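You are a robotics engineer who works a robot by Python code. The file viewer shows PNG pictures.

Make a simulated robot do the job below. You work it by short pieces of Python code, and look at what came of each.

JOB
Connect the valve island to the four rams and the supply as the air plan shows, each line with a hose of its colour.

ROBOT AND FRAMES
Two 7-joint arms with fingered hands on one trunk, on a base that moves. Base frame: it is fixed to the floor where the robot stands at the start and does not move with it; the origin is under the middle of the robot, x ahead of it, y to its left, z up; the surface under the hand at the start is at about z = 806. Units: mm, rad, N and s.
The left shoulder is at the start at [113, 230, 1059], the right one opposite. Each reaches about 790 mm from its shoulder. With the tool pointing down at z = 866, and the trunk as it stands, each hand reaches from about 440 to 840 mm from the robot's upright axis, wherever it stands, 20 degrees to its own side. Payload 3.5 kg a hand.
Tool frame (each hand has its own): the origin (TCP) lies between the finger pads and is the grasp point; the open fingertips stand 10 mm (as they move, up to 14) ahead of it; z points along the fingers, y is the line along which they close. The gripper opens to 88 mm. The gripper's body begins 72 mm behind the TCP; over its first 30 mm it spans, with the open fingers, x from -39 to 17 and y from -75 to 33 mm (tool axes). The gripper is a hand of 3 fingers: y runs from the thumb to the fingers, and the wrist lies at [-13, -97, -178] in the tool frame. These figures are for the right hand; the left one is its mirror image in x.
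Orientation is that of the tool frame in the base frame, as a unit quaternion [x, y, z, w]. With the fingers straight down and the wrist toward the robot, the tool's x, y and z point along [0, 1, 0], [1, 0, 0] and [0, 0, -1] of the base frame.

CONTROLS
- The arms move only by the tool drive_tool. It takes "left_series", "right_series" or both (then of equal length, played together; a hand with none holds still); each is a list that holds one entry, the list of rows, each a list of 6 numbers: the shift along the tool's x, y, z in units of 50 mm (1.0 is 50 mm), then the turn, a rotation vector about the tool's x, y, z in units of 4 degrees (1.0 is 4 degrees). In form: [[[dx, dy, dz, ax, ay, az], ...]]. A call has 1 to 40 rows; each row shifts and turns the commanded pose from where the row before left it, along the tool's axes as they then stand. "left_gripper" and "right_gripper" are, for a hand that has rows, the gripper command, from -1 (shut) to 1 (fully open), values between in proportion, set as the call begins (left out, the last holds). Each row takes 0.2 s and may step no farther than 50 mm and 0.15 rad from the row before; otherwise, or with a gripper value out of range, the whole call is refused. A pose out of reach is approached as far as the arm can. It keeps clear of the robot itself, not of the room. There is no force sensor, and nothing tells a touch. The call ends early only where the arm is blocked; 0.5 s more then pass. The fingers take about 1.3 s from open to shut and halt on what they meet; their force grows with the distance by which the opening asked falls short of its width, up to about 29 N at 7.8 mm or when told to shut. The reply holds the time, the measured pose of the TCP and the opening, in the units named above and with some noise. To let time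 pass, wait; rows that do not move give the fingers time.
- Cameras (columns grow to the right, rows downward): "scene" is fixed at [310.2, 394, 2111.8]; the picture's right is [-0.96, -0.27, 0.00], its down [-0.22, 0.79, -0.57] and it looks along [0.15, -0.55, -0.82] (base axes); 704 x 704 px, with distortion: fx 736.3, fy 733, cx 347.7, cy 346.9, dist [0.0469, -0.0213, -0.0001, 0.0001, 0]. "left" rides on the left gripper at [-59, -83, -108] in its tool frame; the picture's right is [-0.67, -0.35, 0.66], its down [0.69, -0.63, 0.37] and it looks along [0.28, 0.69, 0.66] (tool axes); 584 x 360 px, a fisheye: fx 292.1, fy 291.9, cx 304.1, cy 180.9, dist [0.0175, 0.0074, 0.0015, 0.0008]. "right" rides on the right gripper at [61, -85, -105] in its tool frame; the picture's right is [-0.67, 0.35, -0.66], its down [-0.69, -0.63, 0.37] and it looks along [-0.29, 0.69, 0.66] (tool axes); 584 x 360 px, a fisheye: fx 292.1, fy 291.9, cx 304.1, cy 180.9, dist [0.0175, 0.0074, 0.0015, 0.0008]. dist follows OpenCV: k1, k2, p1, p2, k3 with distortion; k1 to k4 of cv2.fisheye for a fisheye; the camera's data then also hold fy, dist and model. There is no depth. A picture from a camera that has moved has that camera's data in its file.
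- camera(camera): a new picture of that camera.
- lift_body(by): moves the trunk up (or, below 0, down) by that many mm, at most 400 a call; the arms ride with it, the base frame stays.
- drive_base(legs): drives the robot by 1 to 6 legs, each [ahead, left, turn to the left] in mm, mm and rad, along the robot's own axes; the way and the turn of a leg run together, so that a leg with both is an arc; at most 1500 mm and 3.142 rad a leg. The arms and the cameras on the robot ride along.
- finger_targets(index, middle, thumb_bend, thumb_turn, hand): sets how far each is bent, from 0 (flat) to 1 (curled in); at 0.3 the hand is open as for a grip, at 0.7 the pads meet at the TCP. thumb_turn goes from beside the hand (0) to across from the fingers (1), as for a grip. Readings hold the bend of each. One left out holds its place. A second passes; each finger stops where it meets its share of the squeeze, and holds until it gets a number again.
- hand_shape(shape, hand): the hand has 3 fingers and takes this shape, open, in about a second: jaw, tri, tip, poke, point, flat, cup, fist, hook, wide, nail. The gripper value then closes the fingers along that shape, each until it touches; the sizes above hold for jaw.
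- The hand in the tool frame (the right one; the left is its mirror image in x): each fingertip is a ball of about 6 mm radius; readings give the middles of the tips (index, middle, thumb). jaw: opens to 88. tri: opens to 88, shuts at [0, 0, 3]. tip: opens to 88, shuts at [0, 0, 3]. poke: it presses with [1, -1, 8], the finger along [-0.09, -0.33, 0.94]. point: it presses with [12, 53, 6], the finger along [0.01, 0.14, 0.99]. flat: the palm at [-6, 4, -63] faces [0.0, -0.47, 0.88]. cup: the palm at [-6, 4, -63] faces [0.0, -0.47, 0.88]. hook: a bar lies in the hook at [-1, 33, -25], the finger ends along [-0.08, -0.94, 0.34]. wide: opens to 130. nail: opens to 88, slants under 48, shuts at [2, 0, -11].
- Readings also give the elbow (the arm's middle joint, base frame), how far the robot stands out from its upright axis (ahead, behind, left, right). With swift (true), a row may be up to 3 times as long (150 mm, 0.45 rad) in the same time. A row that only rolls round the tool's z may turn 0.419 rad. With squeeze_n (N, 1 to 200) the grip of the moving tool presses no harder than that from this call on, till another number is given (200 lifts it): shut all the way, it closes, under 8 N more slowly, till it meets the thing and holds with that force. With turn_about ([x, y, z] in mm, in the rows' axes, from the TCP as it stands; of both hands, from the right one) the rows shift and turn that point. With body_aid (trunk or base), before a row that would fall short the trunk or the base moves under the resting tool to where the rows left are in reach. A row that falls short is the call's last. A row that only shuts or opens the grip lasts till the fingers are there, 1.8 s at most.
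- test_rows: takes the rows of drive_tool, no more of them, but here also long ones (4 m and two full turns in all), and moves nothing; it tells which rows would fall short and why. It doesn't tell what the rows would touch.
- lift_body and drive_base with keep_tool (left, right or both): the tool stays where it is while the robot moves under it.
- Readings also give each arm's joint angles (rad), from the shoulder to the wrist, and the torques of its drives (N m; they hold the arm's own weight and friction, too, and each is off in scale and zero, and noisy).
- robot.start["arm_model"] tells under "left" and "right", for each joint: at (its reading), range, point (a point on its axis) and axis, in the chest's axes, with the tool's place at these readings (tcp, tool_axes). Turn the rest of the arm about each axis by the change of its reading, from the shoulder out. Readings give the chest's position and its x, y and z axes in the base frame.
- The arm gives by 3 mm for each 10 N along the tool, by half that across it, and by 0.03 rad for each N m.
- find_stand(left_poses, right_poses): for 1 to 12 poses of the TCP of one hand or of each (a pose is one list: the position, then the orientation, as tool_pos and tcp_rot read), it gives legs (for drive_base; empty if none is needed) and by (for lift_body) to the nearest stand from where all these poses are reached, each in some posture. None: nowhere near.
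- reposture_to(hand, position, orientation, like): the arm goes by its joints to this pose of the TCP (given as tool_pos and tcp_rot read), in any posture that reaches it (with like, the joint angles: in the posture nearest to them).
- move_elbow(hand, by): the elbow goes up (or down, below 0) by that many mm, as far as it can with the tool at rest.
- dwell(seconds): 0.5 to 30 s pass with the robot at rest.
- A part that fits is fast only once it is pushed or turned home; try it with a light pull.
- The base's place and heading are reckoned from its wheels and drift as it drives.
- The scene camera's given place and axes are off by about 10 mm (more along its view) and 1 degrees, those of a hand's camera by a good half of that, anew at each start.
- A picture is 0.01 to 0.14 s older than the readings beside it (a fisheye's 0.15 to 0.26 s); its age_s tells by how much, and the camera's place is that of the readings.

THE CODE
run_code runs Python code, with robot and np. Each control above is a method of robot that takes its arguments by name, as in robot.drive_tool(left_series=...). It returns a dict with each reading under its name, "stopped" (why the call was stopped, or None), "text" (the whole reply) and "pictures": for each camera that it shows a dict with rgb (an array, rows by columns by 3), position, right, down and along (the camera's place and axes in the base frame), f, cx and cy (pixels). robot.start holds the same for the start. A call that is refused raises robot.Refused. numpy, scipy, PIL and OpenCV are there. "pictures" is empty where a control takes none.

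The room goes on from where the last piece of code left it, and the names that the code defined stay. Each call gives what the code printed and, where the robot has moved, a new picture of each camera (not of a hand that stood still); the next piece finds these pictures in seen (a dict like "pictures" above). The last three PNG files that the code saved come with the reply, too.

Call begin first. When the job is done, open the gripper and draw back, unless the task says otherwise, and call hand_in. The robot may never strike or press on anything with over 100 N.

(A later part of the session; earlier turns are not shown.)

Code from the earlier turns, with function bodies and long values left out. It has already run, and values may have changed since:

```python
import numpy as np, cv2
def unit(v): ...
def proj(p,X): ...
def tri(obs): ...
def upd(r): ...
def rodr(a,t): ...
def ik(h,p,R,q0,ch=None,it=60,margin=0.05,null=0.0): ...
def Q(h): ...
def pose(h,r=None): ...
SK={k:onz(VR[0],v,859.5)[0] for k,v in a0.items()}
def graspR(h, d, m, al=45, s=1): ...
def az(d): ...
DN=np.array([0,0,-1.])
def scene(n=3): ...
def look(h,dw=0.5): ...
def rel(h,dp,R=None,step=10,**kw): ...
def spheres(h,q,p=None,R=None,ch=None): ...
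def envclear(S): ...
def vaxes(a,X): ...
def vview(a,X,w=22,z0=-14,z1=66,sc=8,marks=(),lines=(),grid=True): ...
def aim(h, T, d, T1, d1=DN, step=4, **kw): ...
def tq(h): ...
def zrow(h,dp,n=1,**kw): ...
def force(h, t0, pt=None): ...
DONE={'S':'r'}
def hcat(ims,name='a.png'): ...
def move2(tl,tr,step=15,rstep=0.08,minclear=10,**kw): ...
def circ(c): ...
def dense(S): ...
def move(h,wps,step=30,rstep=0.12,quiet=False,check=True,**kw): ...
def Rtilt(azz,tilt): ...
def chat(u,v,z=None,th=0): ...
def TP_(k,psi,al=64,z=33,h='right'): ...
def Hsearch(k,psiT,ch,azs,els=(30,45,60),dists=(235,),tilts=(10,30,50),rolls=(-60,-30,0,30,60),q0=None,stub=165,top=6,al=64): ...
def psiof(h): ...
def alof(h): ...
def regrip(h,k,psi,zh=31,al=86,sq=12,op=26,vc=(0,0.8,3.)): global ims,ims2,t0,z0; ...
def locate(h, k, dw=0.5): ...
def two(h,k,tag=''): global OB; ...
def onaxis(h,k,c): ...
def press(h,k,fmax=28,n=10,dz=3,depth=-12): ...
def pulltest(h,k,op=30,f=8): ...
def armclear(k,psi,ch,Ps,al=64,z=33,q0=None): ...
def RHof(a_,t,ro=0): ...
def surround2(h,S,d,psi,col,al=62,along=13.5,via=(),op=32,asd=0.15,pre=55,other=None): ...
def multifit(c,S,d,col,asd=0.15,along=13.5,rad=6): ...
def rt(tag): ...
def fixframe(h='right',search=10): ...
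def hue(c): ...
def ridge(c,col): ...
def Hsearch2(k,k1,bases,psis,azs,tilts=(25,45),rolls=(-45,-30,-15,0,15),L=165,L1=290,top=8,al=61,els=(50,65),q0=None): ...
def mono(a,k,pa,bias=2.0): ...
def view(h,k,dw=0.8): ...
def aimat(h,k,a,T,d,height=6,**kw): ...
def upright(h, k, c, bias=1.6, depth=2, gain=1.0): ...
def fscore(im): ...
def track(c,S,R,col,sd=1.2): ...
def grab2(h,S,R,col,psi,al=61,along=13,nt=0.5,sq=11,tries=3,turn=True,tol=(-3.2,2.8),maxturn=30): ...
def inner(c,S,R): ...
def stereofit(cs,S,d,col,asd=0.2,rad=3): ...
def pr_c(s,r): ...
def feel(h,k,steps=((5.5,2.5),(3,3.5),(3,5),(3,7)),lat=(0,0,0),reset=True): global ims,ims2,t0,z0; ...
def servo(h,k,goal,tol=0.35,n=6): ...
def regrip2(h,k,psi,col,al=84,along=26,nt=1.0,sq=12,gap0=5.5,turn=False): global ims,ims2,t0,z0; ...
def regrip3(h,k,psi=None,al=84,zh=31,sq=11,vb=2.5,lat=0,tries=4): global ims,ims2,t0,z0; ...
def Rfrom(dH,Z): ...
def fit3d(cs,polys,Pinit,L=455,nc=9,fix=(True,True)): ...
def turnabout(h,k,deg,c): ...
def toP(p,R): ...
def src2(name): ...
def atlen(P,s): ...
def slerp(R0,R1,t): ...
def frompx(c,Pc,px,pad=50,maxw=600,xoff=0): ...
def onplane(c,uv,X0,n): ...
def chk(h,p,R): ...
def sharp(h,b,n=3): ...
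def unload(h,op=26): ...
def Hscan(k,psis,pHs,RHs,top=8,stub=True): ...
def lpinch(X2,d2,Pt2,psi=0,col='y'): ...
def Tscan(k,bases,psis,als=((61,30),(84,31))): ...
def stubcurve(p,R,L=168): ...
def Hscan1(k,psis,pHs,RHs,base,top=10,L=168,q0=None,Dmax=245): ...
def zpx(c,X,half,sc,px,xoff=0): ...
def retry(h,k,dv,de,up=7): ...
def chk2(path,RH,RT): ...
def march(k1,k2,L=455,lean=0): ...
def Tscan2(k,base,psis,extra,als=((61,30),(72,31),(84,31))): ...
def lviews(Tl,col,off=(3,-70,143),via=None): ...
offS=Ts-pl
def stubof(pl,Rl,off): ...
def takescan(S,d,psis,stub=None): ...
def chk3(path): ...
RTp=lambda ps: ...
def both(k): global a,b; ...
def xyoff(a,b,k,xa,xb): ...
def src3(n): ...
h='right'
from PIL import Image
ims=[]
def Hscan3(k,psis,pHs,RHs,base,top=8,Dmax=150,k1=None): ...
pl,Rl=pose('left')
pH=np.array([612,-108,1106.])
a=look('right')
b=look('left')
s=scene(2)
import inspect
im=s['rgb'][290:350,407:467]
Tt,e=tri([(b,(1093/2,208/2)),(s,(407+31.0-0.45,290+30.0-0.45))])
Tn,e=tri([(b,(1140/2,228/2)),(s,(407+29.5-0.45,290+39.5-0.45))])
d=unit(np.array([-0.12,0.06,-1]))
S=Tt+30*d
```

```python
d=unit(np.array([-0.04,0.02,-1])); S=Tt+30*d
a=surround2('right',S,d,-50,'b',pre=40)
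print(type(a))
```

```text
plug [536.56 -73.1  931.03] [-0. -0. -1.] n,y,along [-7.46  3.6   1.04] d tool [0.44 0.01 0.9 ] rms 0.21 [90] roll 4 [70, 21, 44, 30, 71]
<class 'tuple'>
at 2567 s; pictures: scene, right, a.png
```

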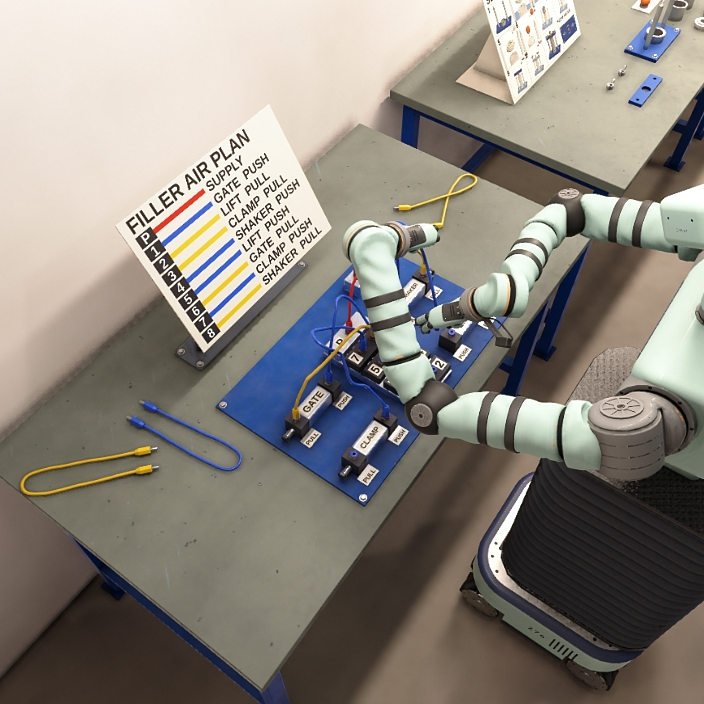

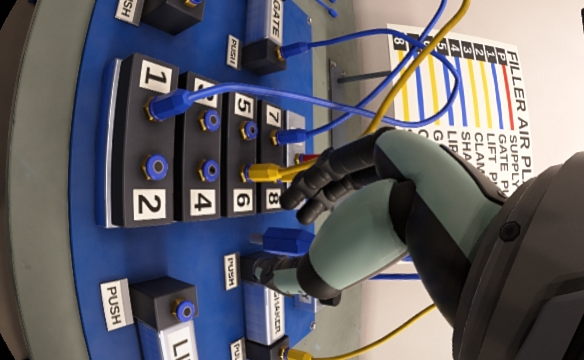

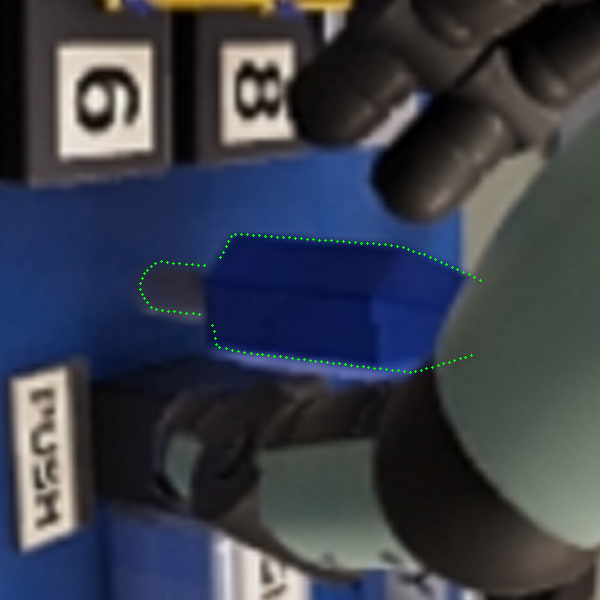

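```python
print([type(x) for x in a], [getattr(x,'shape',None) for x in a])
S,R=a[0],a[1]
r_=grab2('right',S,R,'b',-50,nt=0.95,tol=(-1.5,2.5),rmax=0.32)
```

```text
[<class 'numpy.ndarray'>, <class 'numpy.ndarray'>] [(3,), (3, 3)]
turn 26
 n,y,along [-1.58 -1.97  0.66] rms 0.25 [127] d [ 0.48 -0.02  0.88] roll 25
 n,y,along [ 1.84 -0.46 -0.96] rms 0.26 [131] d [ 0.5  -0.02  0.87] roll 26
 n,y,along [ 1.05  0.31 -0.63] rms 0.26 [131] d [ 0.52 -0.04  0.86] roll 26
closed [  8.    6.6   4.4  -8.6   4.6   2.   -0.9 -13.1   1.5] diff 2.0
firm [  8.    5.9   4.2  -7.5   3.    2.5  -1.4 -12.3   1.7]
at 2576 s; pictures: scene, right, a.png
```

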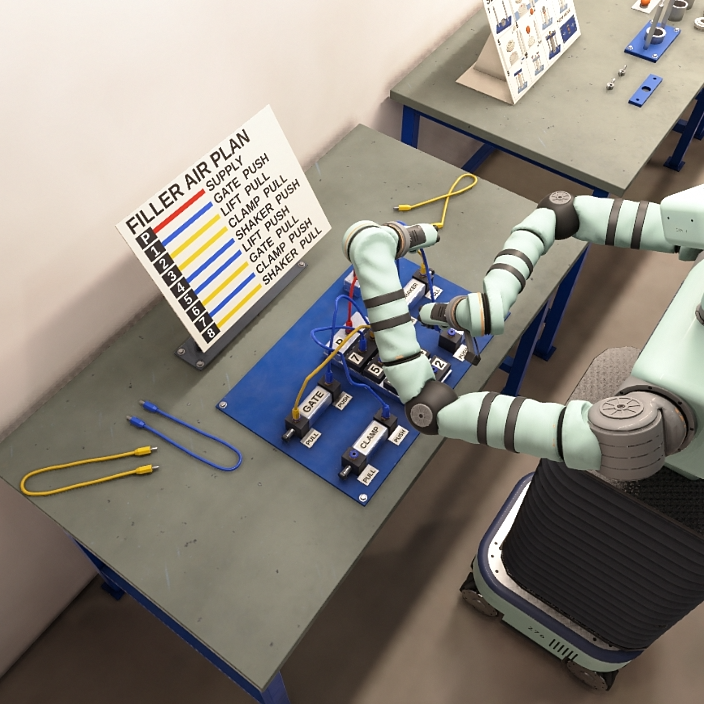

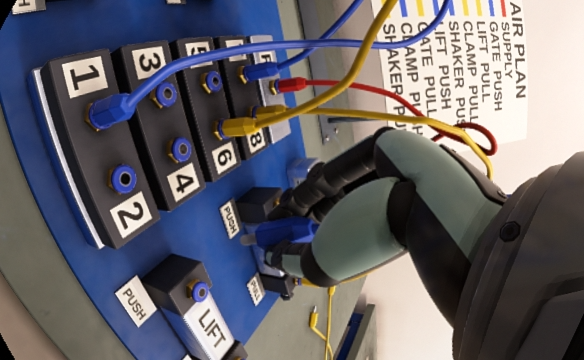

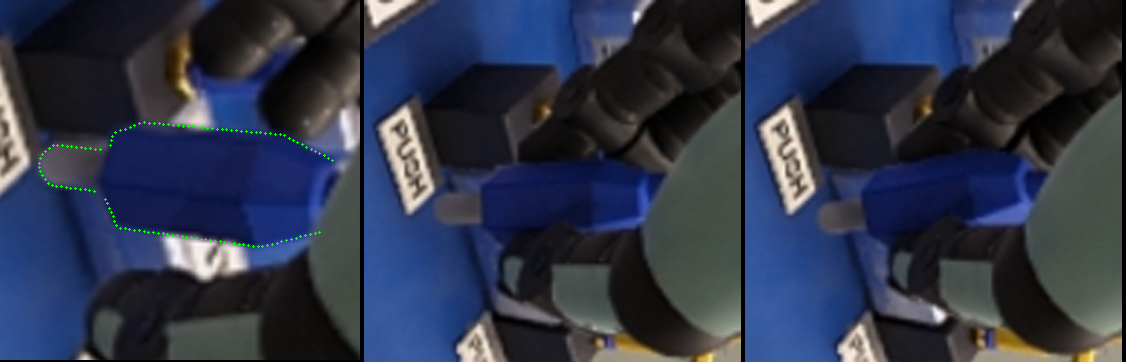

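```python
k='4'; pr,Rr=pose('right'); pl,Rl=pose('left'); print(pr,np.degrees(np.arctan2(-Rr[1,0],-Rr[0,0])))
pT,RT=TP_('4',-50,61,48)
pH1=np.array([612,-95,1075.]); pH2=np.array([615,-82,1025.])
path=[(pH1,RHof(151,33,10),(540,-52,930),slerp(Rr,RT,0.6)),(pH2,RHof(150,30,0),pT,RT)]
chk3(path)
```

```text
[534.04 -73.88 945.5 ] -75.53892100827305
[ 612.  -95. 1075.] [540. -52. 930.] e 0 0 m 0.66 0.65 other 85 (27, '8') (25, '6') D 155 stub -1
[ 615.  -82. 1025.] [555. -27. 912.] e 0 0 m 0.80 0.62 other 59 (18, '8') (13, '1') D 127 stub -1
at 2576 s; pictures: none, as the robot has not moved
```

```python
pH1=np.array([612,-95,1068.]); pH2=np.array([613,-84,1030.])
move2((pH1,RHof(151,33,10)),(np.array([542,-52,930.]),slerp(Rr,RT,0.6)),step=7,rstep=0.05)
move2((pH2,RHof(150,30,0)),(pT,RT),step=7,rstep=0.05)
a=view('right',k); b=view('left',k); print(a['fp'],a['tips'].ravel(),a.get('used'),b.get('used'))
hcat([vview(a,SK[k],z1=70,z0=-10,w=20,sc=9),vview(sharp('left',b,2),SK[k],z1=70,z0=-10,w=20,sc=9)])
```

```text
move2 clear 68 74 [-0.97  1.53  0.6 ] [ 0.36  1.46 -0.1 ]
move2 clear 59 55 [-0.66 -1.2   0.4 ] [-0.04 -0.79  0.91]
[556.03 -28.8  913.1 ] [  8.6   6.4   4.2  -8.4   2.6   1.8   0.1 -13.6   2.7] ['2', '3', '5'] ['Ls']
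at 2583 s; pictures: scene, right, left, a.png
```

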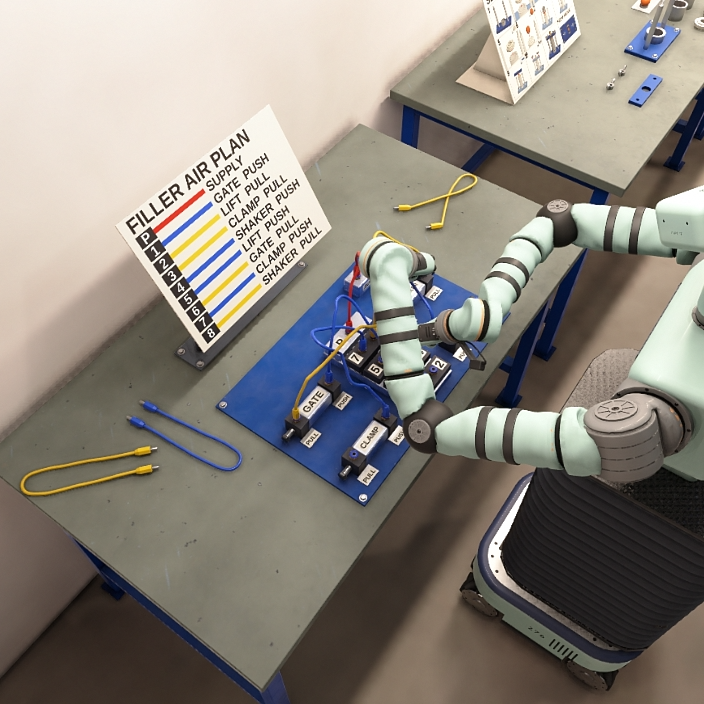

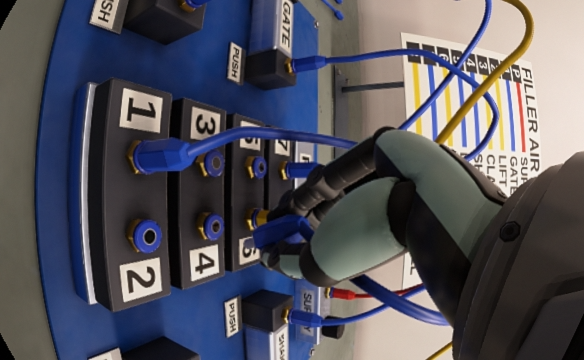

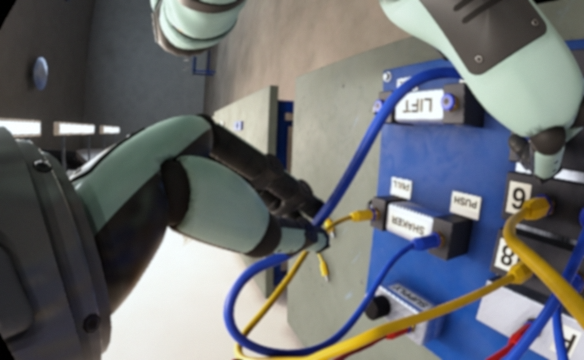

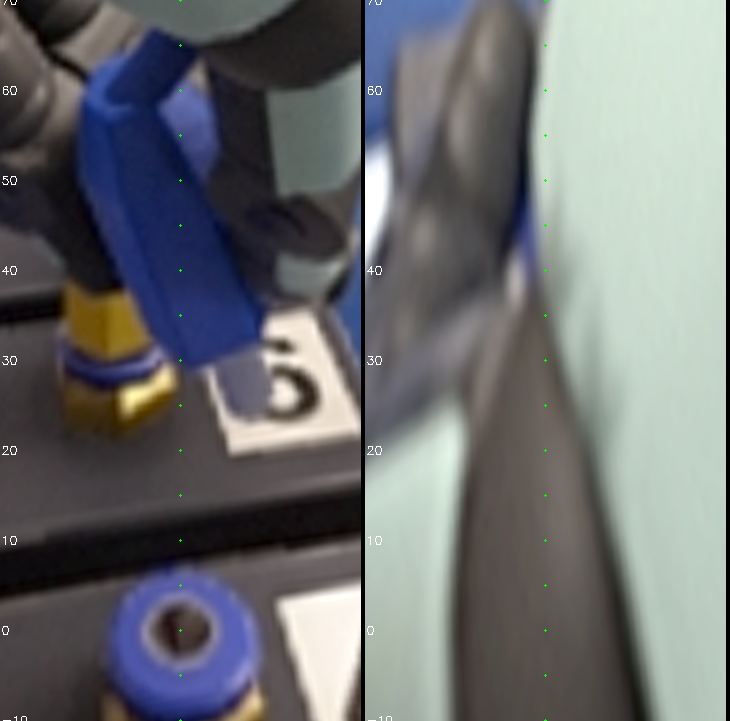

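```python
rel('left',[2,0,18],step=5)
a=view('right',k); b=view('left',k); print(a['fp'],a['tips'].ravel(),a.get('used'),b.get('used'),force('right',tq('right')))
hcat([vview(a,SK[k],z1=70,z0=-10,w=20,sc=9)])
```

```text
left at [ 616.27  -85.45 1046.6 ] err [ 1.99 -0.12 -1.9 ] rot 0.0 w 0.1 margin 0.78
[556.   -28.77 913.15] [  8.6   6.4   4.2  -8.2   2.4   0.8   0.1 -13.6   2.7] ['2', '3', '5'] ['Ls'] [-0. -0. -0.]
at 2585 s; pictures: scene, left, a.png
```

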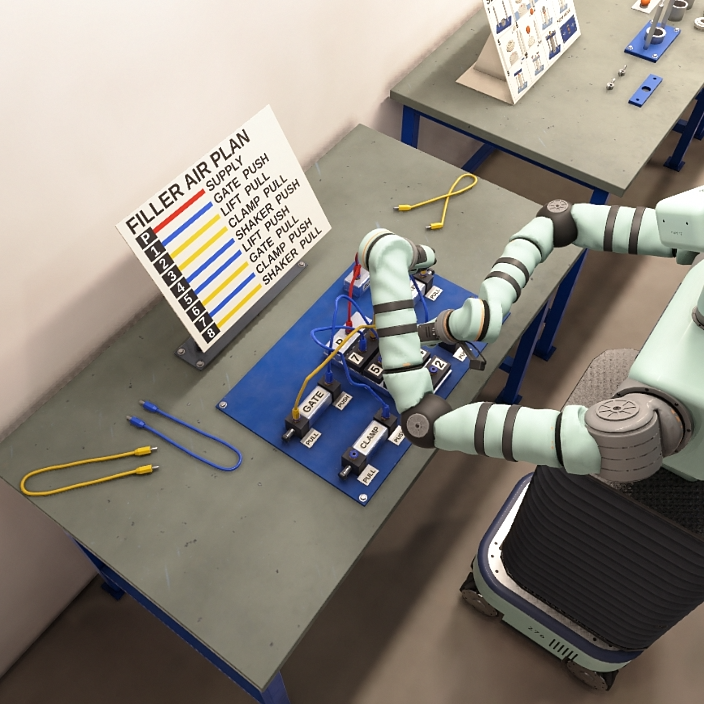

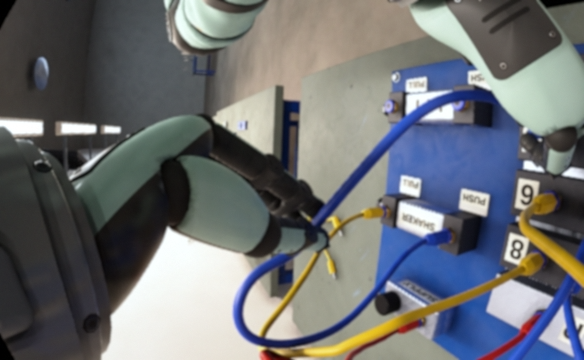

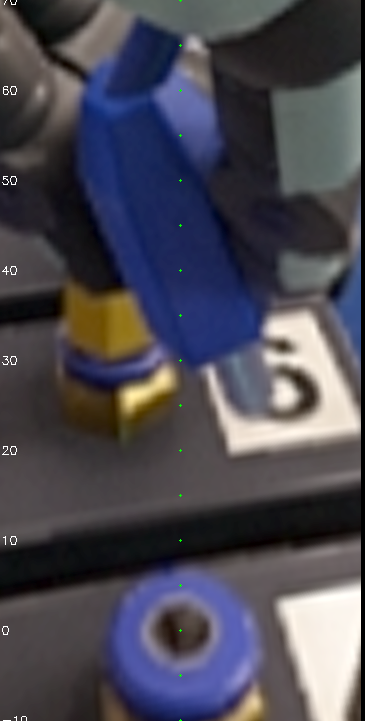

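```python
T,d=mono(a,k,(7.5,26.4,-6.7,61),bias=0); print(T-SK[k],d,np.degrees(np.arccos(-d[2])),vaxes(a,SK[k]))
def aimpose(h,k,a,T,d,height=6.5,d1=DN):
    p,R=a['fp'],a['fR']; ax=np.cross(d,d1); A=rodr(unit(ax),np.arcsin(np.linalg.norm(ax))); return SK[k]+[0,0,height]+A@(p-T),A@R
pl,Rl=pose('left')
for g in (1,0.7,0.4):
    d1=unit(g*DN+(1-g)*d); p_,R_=aimpose('right',k,a,T,d,6.5,d1); chk3([(pl+[0,0,-18],Rl,p_,R_)]); print(R_[:,2],envclear(spheres('right',ik('right',p_,R_,Q('right'))[0],p_,R_)).min())
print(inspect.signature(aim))
```

```text
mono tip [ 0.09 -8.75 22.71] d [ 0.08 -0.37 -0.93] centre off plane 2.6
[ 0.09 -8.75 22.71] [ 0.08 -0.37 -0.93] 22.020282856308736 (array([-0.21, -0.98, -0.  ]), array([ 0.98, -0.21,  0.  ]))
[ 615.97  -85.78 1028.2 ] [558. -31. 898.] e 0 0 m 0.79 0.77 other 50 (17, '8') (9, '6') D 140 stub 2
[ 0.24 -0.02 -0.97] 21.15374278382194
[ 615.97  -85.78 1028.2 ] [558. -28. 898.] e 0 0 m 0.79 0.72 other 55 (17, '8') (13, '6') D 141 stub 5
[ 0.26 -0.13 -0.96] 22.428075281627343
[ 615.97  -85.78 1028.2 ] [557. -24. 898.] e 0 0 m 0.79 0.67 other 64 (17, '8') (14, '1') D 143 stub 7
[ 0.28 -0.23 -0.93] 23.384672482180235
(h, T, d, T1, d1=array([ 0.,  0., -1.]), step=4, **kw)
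at 2585 s; pictures: none, as the robot has not moved
```

```python
aimat('right',k,a,T,d,8)
rel('left',[0,0,-12],step=5)
a=view('right',k); b=view('left',k); print(a['fp'],a['tips'].ravel(),a.get('used'),b.get('used'),vaxes(a,SK[k]))
hcat([vview(a,SK[k],z1=56,z0=-10,w=14,sc=11),vview(sharp('left',b,2),SK[k],z1=56,z0=-10,w=14,sc=11)])
```

```text
left at [ 615.22  -85.2  1035.5 ] err [ 0.39 -0.18 -0.2 ] rot 0.0 w 0.1 margin 0.80
[558.39 -32.22 899.39] [  6.8   6.9   4.4  -8.2   2.4   2.3  -1.6 -14.1   2.3] ['2', '3', '5'] ['2'] (array([ 0.05, -1.  ,  0.  ]), array([1.  , 0.05, 0.  ]))
at 2591 s; pictures: scene, right, left, a.png
```

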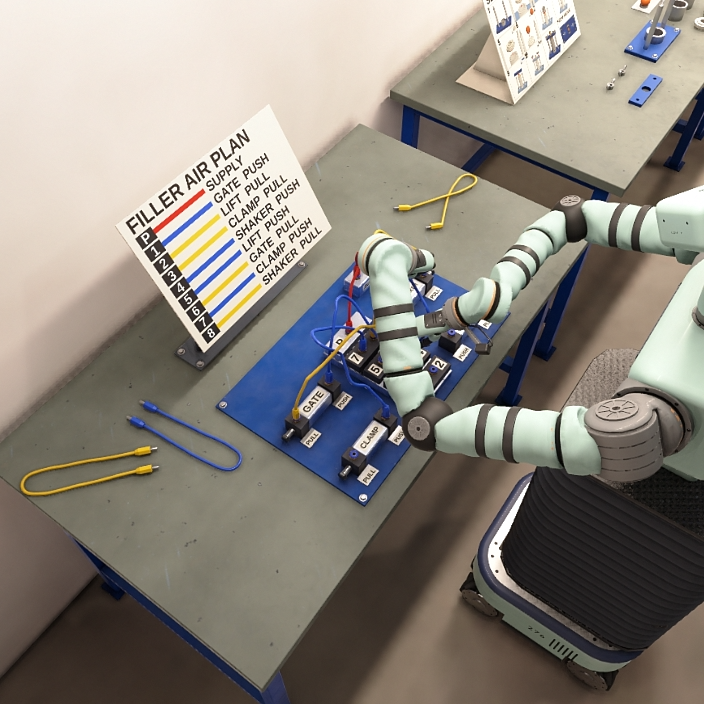

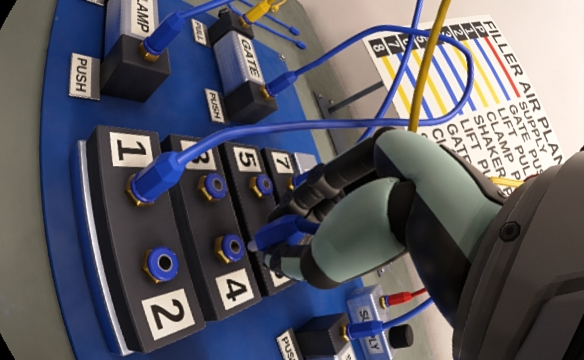

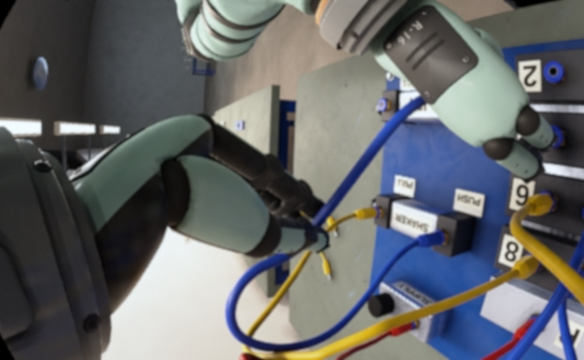

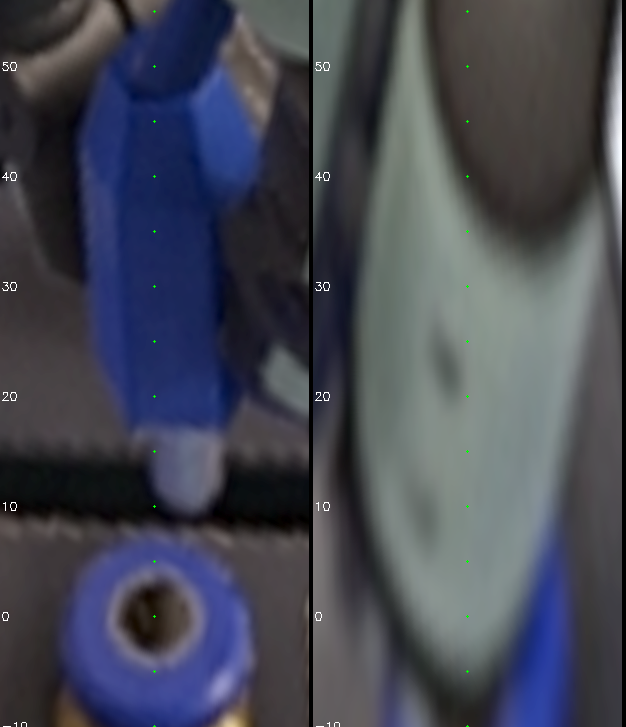

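```python
T,d=mono(a,k,(2.9,12.3,0.7,50),bias=0); print(T-SK[k],d)
aimat('right',k,a,T,d,6.0)
a=view('right',k); b=view('left',k); print(a['fp'],a['tips'].ravel(),a.get('used'),b.get('used'),vaxes(b,SK[k]))
hcat([vview(a,SK[k],z1=56,z0=-10,w=14,sc=11),vview(sharp('left',b,2),SK[k],z1=56,z0=-10,w=14,sc=11)])
```

```text
mono tip [ 2.39 -2.98  7.7 ] d [ 0.1  -0.05 -0.99] centre off plane 2.5
[ 2.39 -2.98  7.7 ] [ 0.1  -0.05 -0.99]
[559.26 -30.02 897.44] [  6.8   6.9   4.4  -8.2   2.4   2.3  -1.2 -14.    1.9] ['2', '3', '5'] ['2'] (array([-0.98,  0.19,  0.  ]), array([-0.19, -0.98,  0.  ]))
at 2594 s; pictures: scene, right, a.png
```

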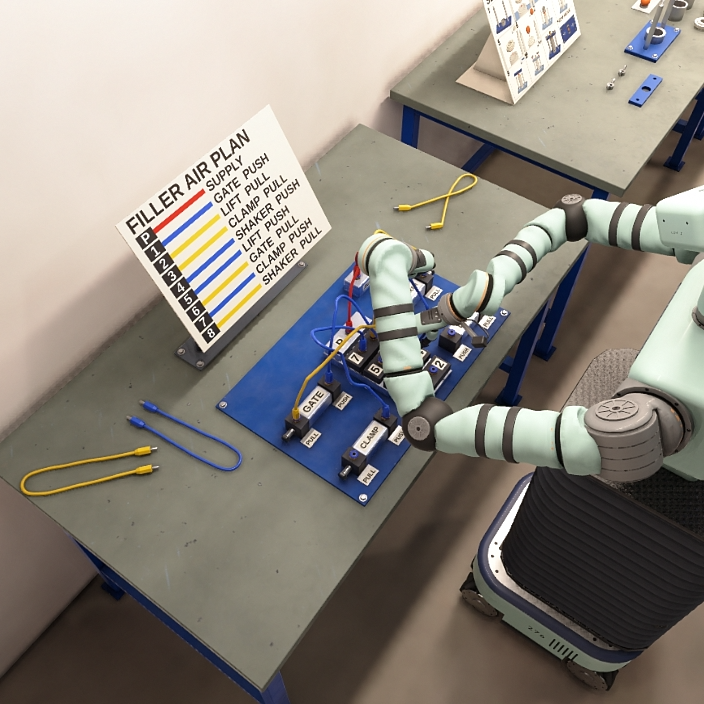

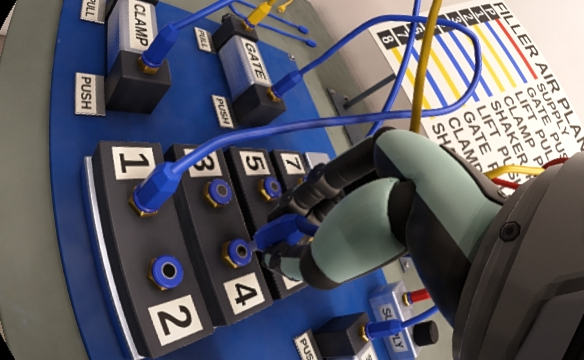

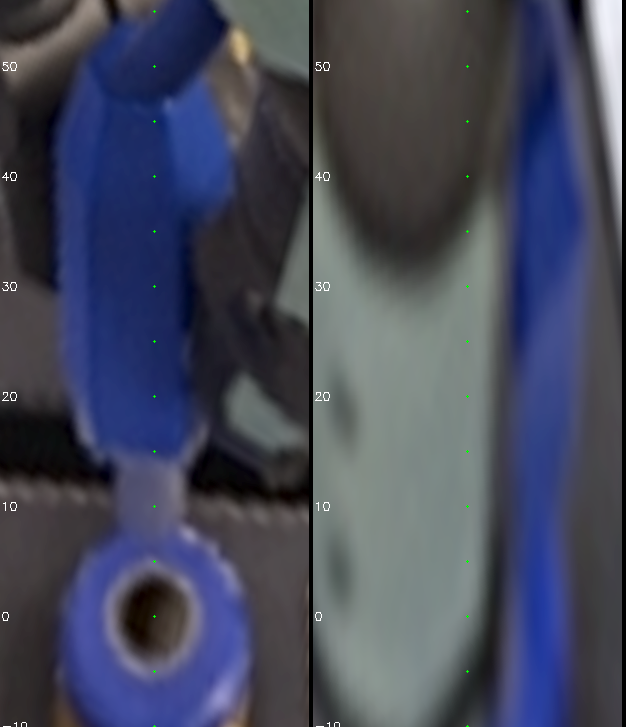

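```python
h='right'; c,F=feel(h,k,lat=(0,-0.3,0))
```

```text
dp [ 0.65  0.56 -5.8 ] F [ 0.6  0.3 -0.4] [  6.9   2.4 -14. ]
dp [  2.21  -0.78 -10.  ] F [ 0.5  0.1 -0. ] [  6.9   2.4 -14. ]
dp [  0.46   0.49 -12.6 ] F [0.7 0.  0.3] [  6.9   2.4 -14. ]
dp [  1.38  -1.41 -14.9 ] F [0.7 0.2 3. ] [  5.6  -0.4 -12.3]
at 2599 s; pictures: scene, right, a.png
```

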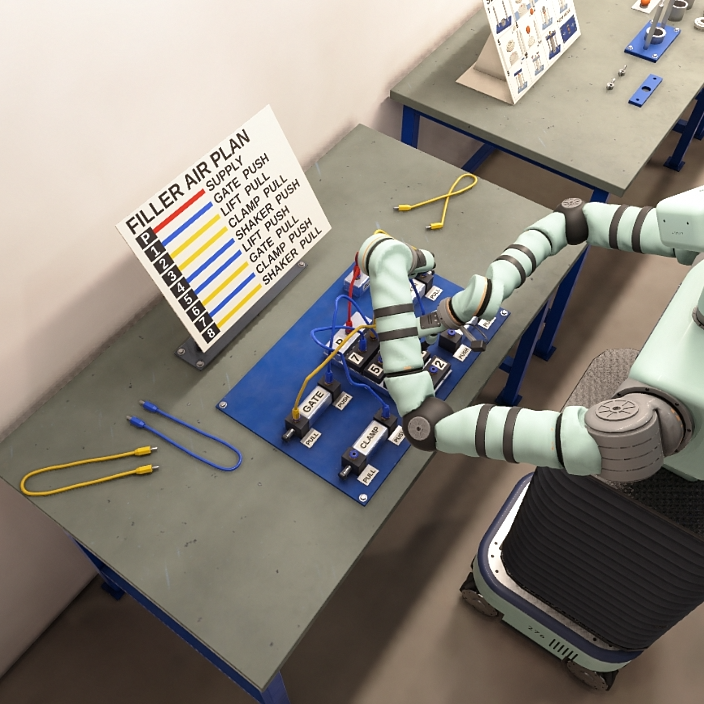

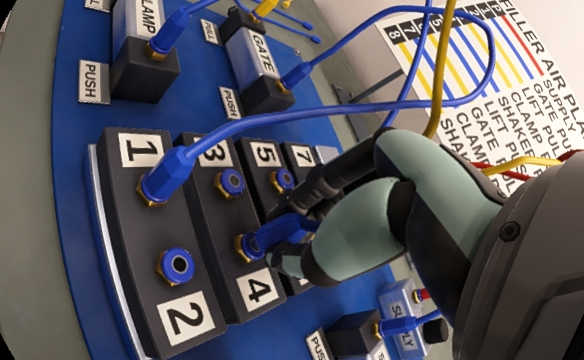

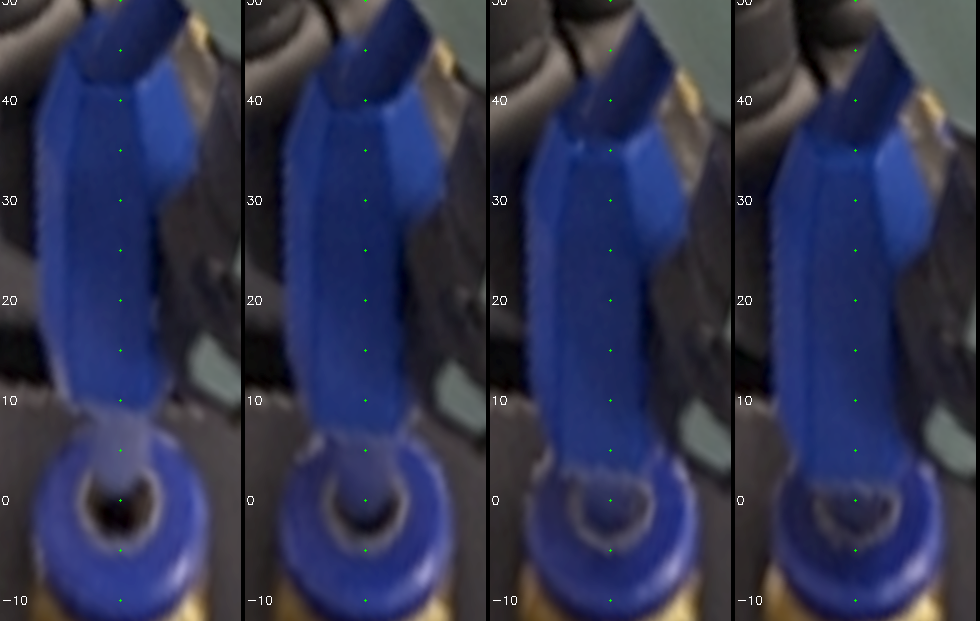

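```python
b=view('left',k); L0=vview(sharp('left',b,2),SK[k],z1=50,z0=-12,w=14,sc=10)
c,F=feel(h,k,steps=((2.5,5),(2.5,7)),lat=(1.5,0,0),reset=False)
b=view('left',k); L1=vview(sharp('left',b,2),SK[k],z1=50,z0=-12,w=14,sc=10)
hcat([L0,vview(c,SK[k],z1=50,z0=-12,w=14,sc=10),L1]); print(c['fp']+c['fR']@circ(c)-SK[k])
```

```text
dp [  1.85  -0.38 -17.1 ] F [ 0.5 -0.3  3.3] [  5.8   0.1 -10.9]
dp [  2.17   0.48 -19.3 ] F [ 0.9 -0.3  4. ] [  5.8   0.1 -11.2]
[ 2.55 -1.39 16.04]
at 2606 s; pictures: scene, right, a.png
```

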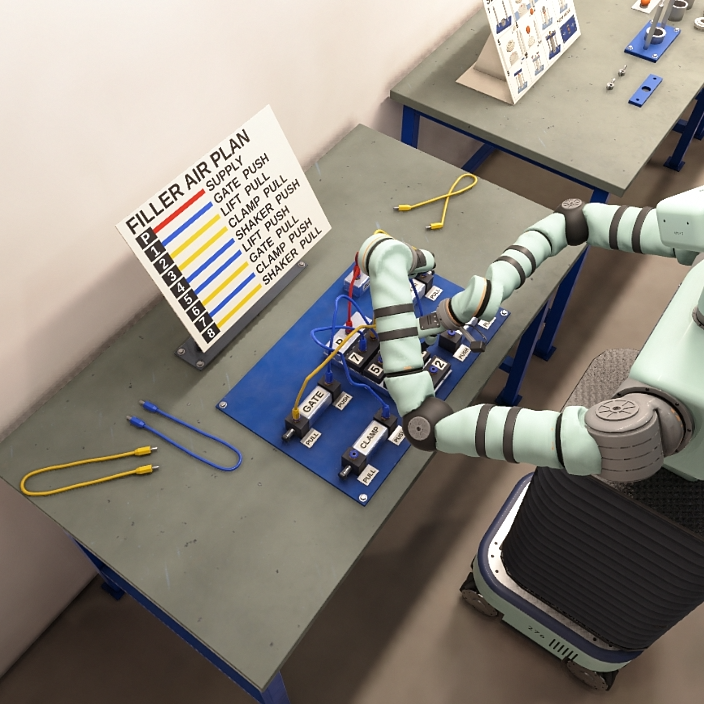

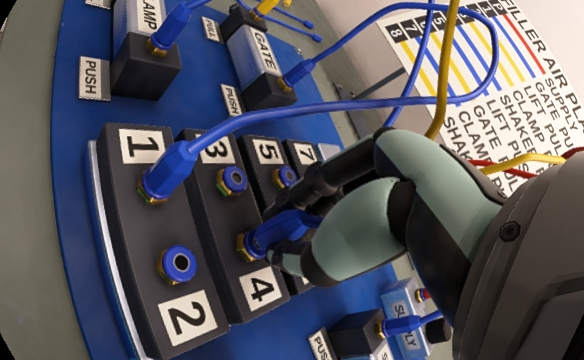

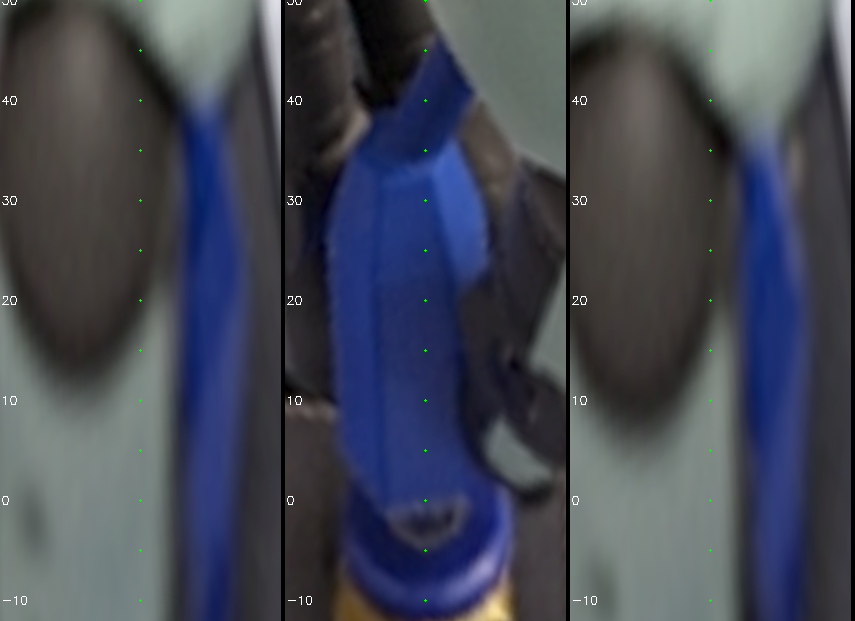

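```python
pl,Rl=pose('left'); pH=np.array([614,-84,1020.])
chk3([(pH,Rl,*TP_(k,-50,84,31)),(pH,Rl,*TP_(k,-50,76,31)),(pH,Rl,*TP_(k,-40,80,31))])
rel('left',pH-pl,step=5)
c=unload(h); hcat([vview(c,SK[k],z1=50,z0=-12,w=14,sc=10)])
```

```text
[ 614.  -84. 1020.] [556. -28. 895.] e 0 0 m 0.80 0.75 other 24 (20, '8') (9, '6') D 136 stub 1
[ 614.  -84. 1020.] [556. -28. 895.] e 0 0 m 0.79 0.71 other 39 (20, '8') (15, '6') D 137 stub 1
[ 614.  -84. 1020.] [556. -28. 895.] e 0 0 m 0.78 0.77 other 23 (20, '8') (16, '1') D 136 stub -1
left at [ 613.72  -84.9  1021.3 ] err [-0.28 -0.9   1.3 ] rot 0.1 w 0.1 margin 0.83
at 2610 s; pictures: scene, right, left, a.png
```

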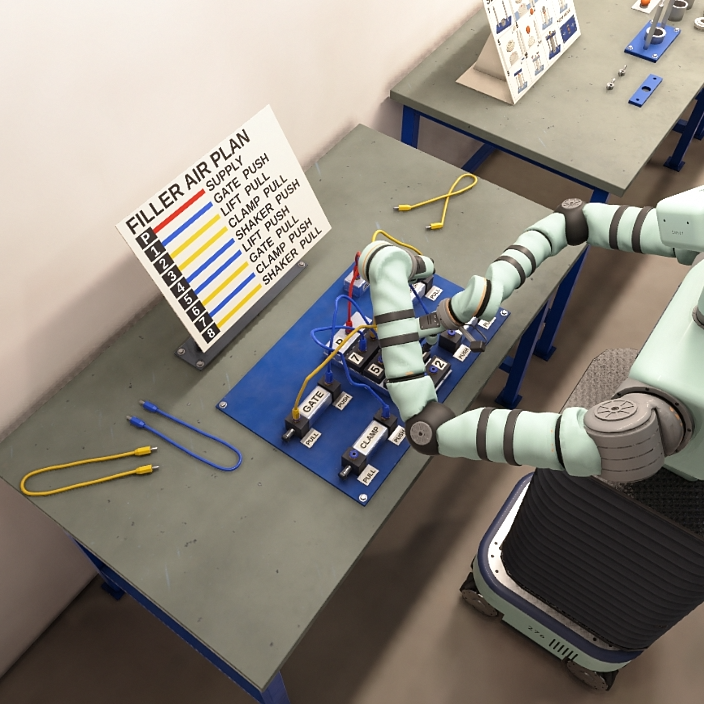

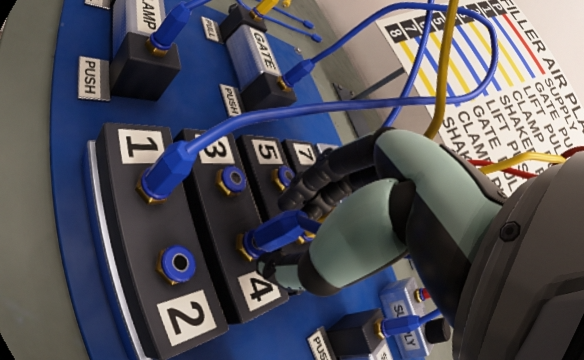

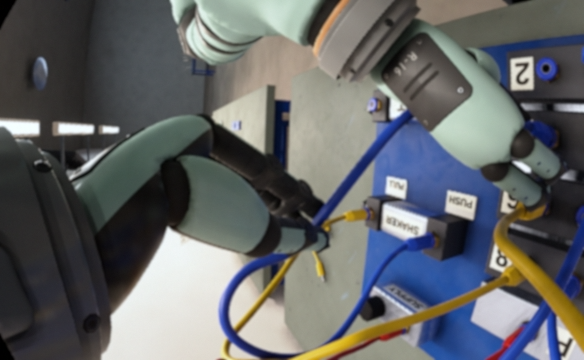

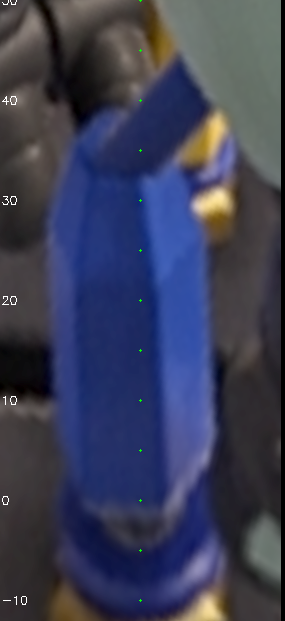

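```python
c,F=regrip3(h,k,-50,al=81,zh=30.5,sq=12,vb=1.8,lat=-0.5)
b=view('left',k)
print(c['fp']+c['fR']@circ(c)-SK[k],vaxes(c,SK[k]))
hcat(ims+[vview(sharp('left',b,2),SK[k],z1=48,w=16,sc=6)])
```

```text
shut dp [-2.    0.22  0.5 ] F [ 0.2 -1.2  1. ] [  7.9   7.8   4.1  -7.9   1.9   3.6   0.3 -11.    1.5]
shut dp [ 0.03 -0.09  0.6 ] F [-0.8 -0.7  2.3] [  8.2   7.    3.9  -8.3   4.6   2.4  -1.6 -11.4   2.9]
[-0.48  2.03 30.2 ] (array([-0.04, -1.  , -0.  ]), array([ 1.  , -0.04,  0.  ]))
at 2621 s; pictures: scene, right, a.png
```

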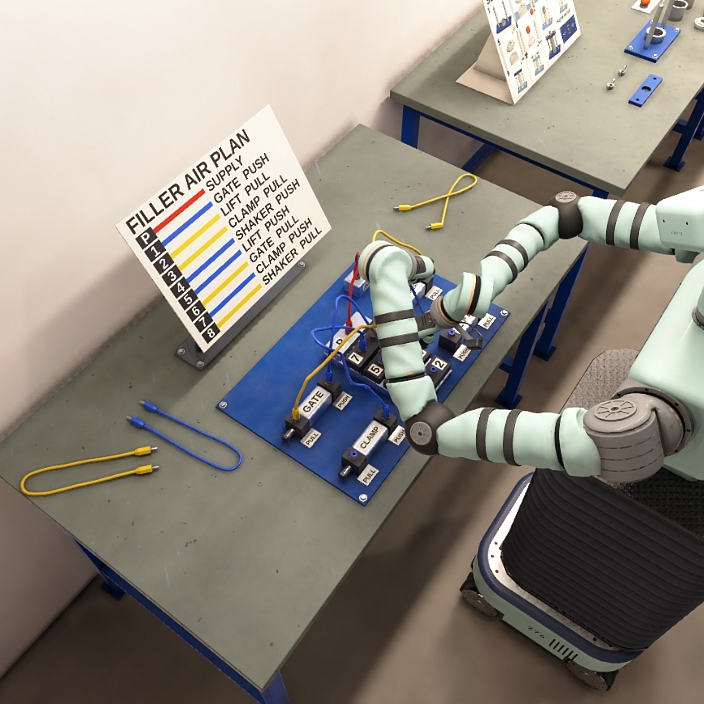

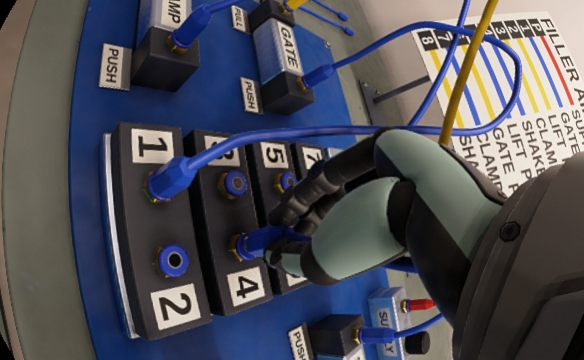

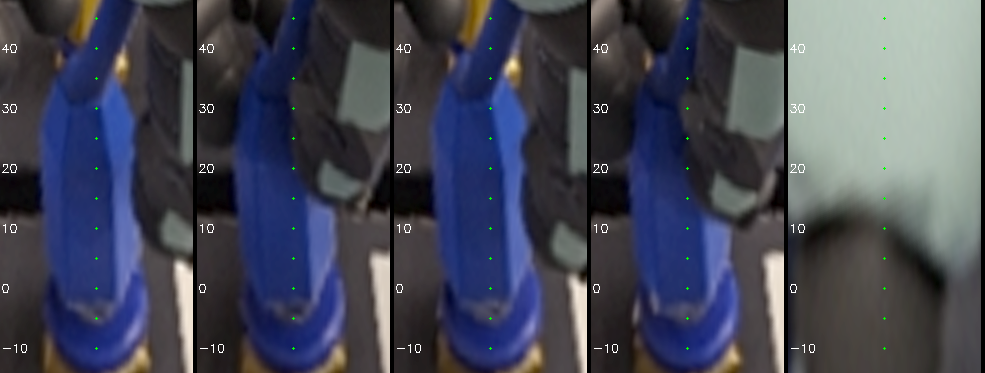

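```python
zrow(h,[1.2,-2.2,-1.5],2); ims=[]; c,F=two(h,k,'shifted'); print(c['fp']+c['fR']@circ(c)-SK[k])
c,F=press(h,k,fmax=22); print(c['fp']+c['fR']@circ(c)-SK[k]); hcat(ims)
```

```text
shifted dp [ 0.94 -1.68  1.  ] F [0.1 1.2 5.1] [  9.3   6.2   3.9  -7.8   3.6   3.4  -1.2 -11.9   1.7]
[-0.54  1.16 29.48]
press ['-0.3/8N(1,1)', '-1.5/11N(0,-0)', '-7.1/10N(-0,-0)', '-7.1/16N(-0,-1)', '-9.7/15N(1,-2)', '-14.0/14N(1,-3)']
pressed dp [  2.19  -3.03 -14.  ] F [ 0.1 -3.3 14. ] [ 7.9  7.3  3.4 -8.5  1.   0.8 -3.5 -9.7  2.2]
[ 1.   -0.14 16.05]
at 2630 s; pictures: scene, right, a.png
```

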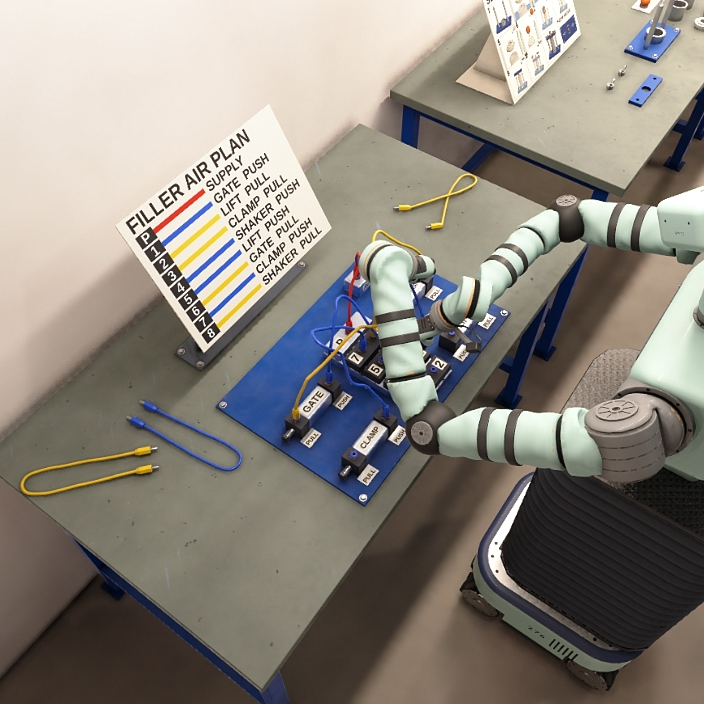

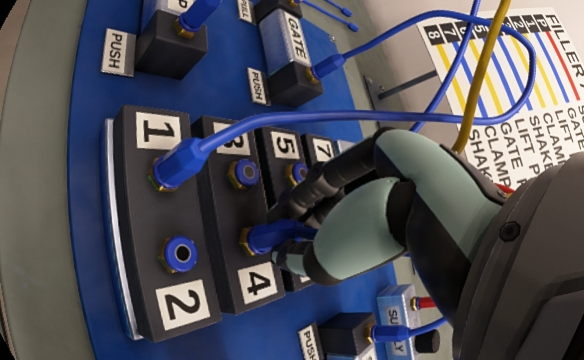

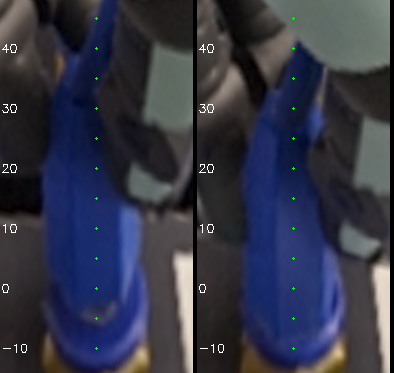

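```python
ims=[]; c,F=pulltest(h,k,f=6); hcat([ims[0],vview(c,SK[k],z1=48,w=16,sc=6)])
pl,Rl=pose('left')
R1=graspR(h,DN,az(-45),66,1); p1=SK[k]+[0,0,36]-az(-30)*22
R2=graspR(h,DN,az(-30),55,1); p2=SK[k]+[-50,-12,48]
chk3([(pl,Rl,p1,R1),(pl,Rl,p2,R2)])
```

```text
pull ['-1.4N', '0.8/-8.4N']
pull dp [  2.09  -3.06 -10.4 ] F [-0.3 -2.5 -8. ] [  9.    6.9   3.7  -7.3   1.9   1.8  -3.5 -10.3   1.5]
open dp [  0.68  -3.27 -12.1 ] F [ 0.2  0.1 -0.1] [  7.2  21.4   4.1  -7.5  21.4   3.   -0.7 -20.9   2. ]
[ 613.7   -84.27 1019.3 ] [537. -18. 898.] e 0 0 m 0.80 0.65 other 69 (20, '8') (2, '1') D 147 stub 15
[ 613.7   -84.27 1019.3 ] [506. -41. 910.] e 0 0 m 0.79 0.62 other 102 (20, '8') (21, '1') D 150 stub 27
at 2636 s; pictures: scene, right, a.png
```

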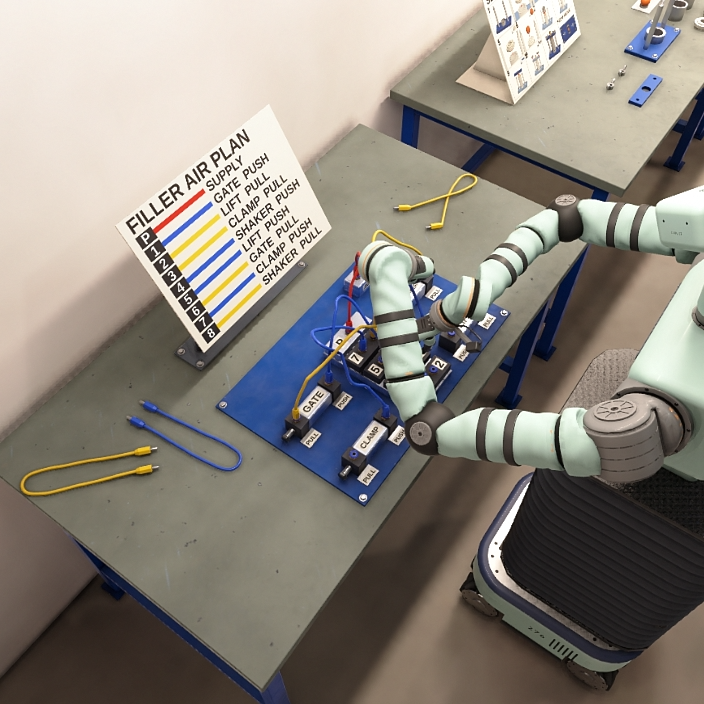

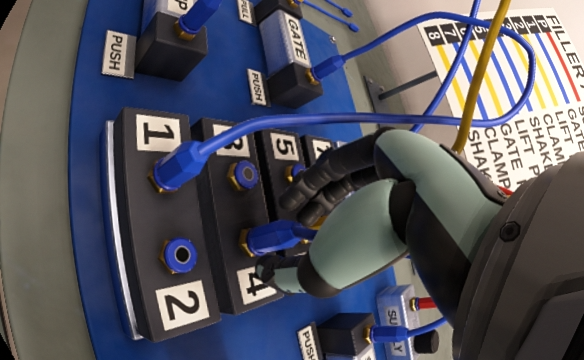

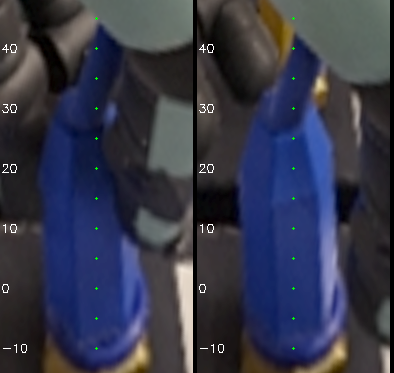

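```python
DONE['4']='b'
p,R=pose('right')
P_=[(p+[0,0,12],graspR(h,DN,az(-42),78,1)),(SK[k]+[-14,5,37],graspR(h,DN,az(-28),76,1)),(SK[k]+[-32,-4,42],graspR(h,DN,az(-22),68,1)),(SK[k]+[-55,-20,48],graspR(h,DN,az(-25),55,1))]
chk3([(pl,Rl,*w) for w in P_])
for w in P_: chk(h,*w)
```

```text
[ 613.7   -84.27 1019.3 ] [557. -28. 893.] e 0 0 m 0.80 0.75 other 29 (20, '8') (16, '6') D 137 stub 1
[ 613.7   -84.27 1019.3 ] [542. -24. 899.] e 0 0 m 0.79 0.79 other 33 (20, '8') (5, '1') D 142 stub 1
[ 613.7   -84.27 1019.3 ] [524. -33. 904.] e 0 0 m 0.78 0.72 other 56 (20, '8') (14, '1') D 145 stub 11
[ 613.7   -84.27 1019.3 ] [501. -49. 910.] e 0 0 m 0.78 0.56 other 103 (20, '8') (25, '1') D 152 stub 26
[556.63 -28.31 893.4 ] e 0.0 m 0.75 env 20 {'8': 65, 'P': 111, '1': 17, '7': 62, '6': 16}
[541.67 -23.75 898.6 ] e 0.0 m 0.79 env 26 {'8': 89, 'P': 134, '1': 5, '7': 83, '6': 39}
[523.67 -32.75 903.6 ] e 0.0 m 0.72 env 31 {'8': 110, 'P': 157, '1': 14, '7': 103, '6': 61}
[500.67 -48.75 909.6 ] e 0.0 m 0.56 env 37 {'8': 133, 'P': 183, '1': 25, '7': 121, '6': 83}
at 2636 s; pictures: none, as the robot has not moved
```

```python
P_[1]=(SK[k]+[-14,2,37],P_[1][1])
move(h,P_,step=7,rstep=0.06)
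c=locate(h,k,0.6)
hcat([vview(c,SK[kk],z1=40,z0=-16,w=13,sc=11) for kk in ['4','1']])
b=look('left'); Image.fromarray(cv2.resize(b['rgb'],None,fx=2,fy=2,interpolation=cv2.INTER_CUBIC)).save('b.png')
```

```text
right at [499.76 -48.39 908.8 ] err [-0.91  0.35 -0.8 ] rot 0.5 w 30.3 margin 0.55
at 2641 s; pictures: scene, right, a.png, b.png
```

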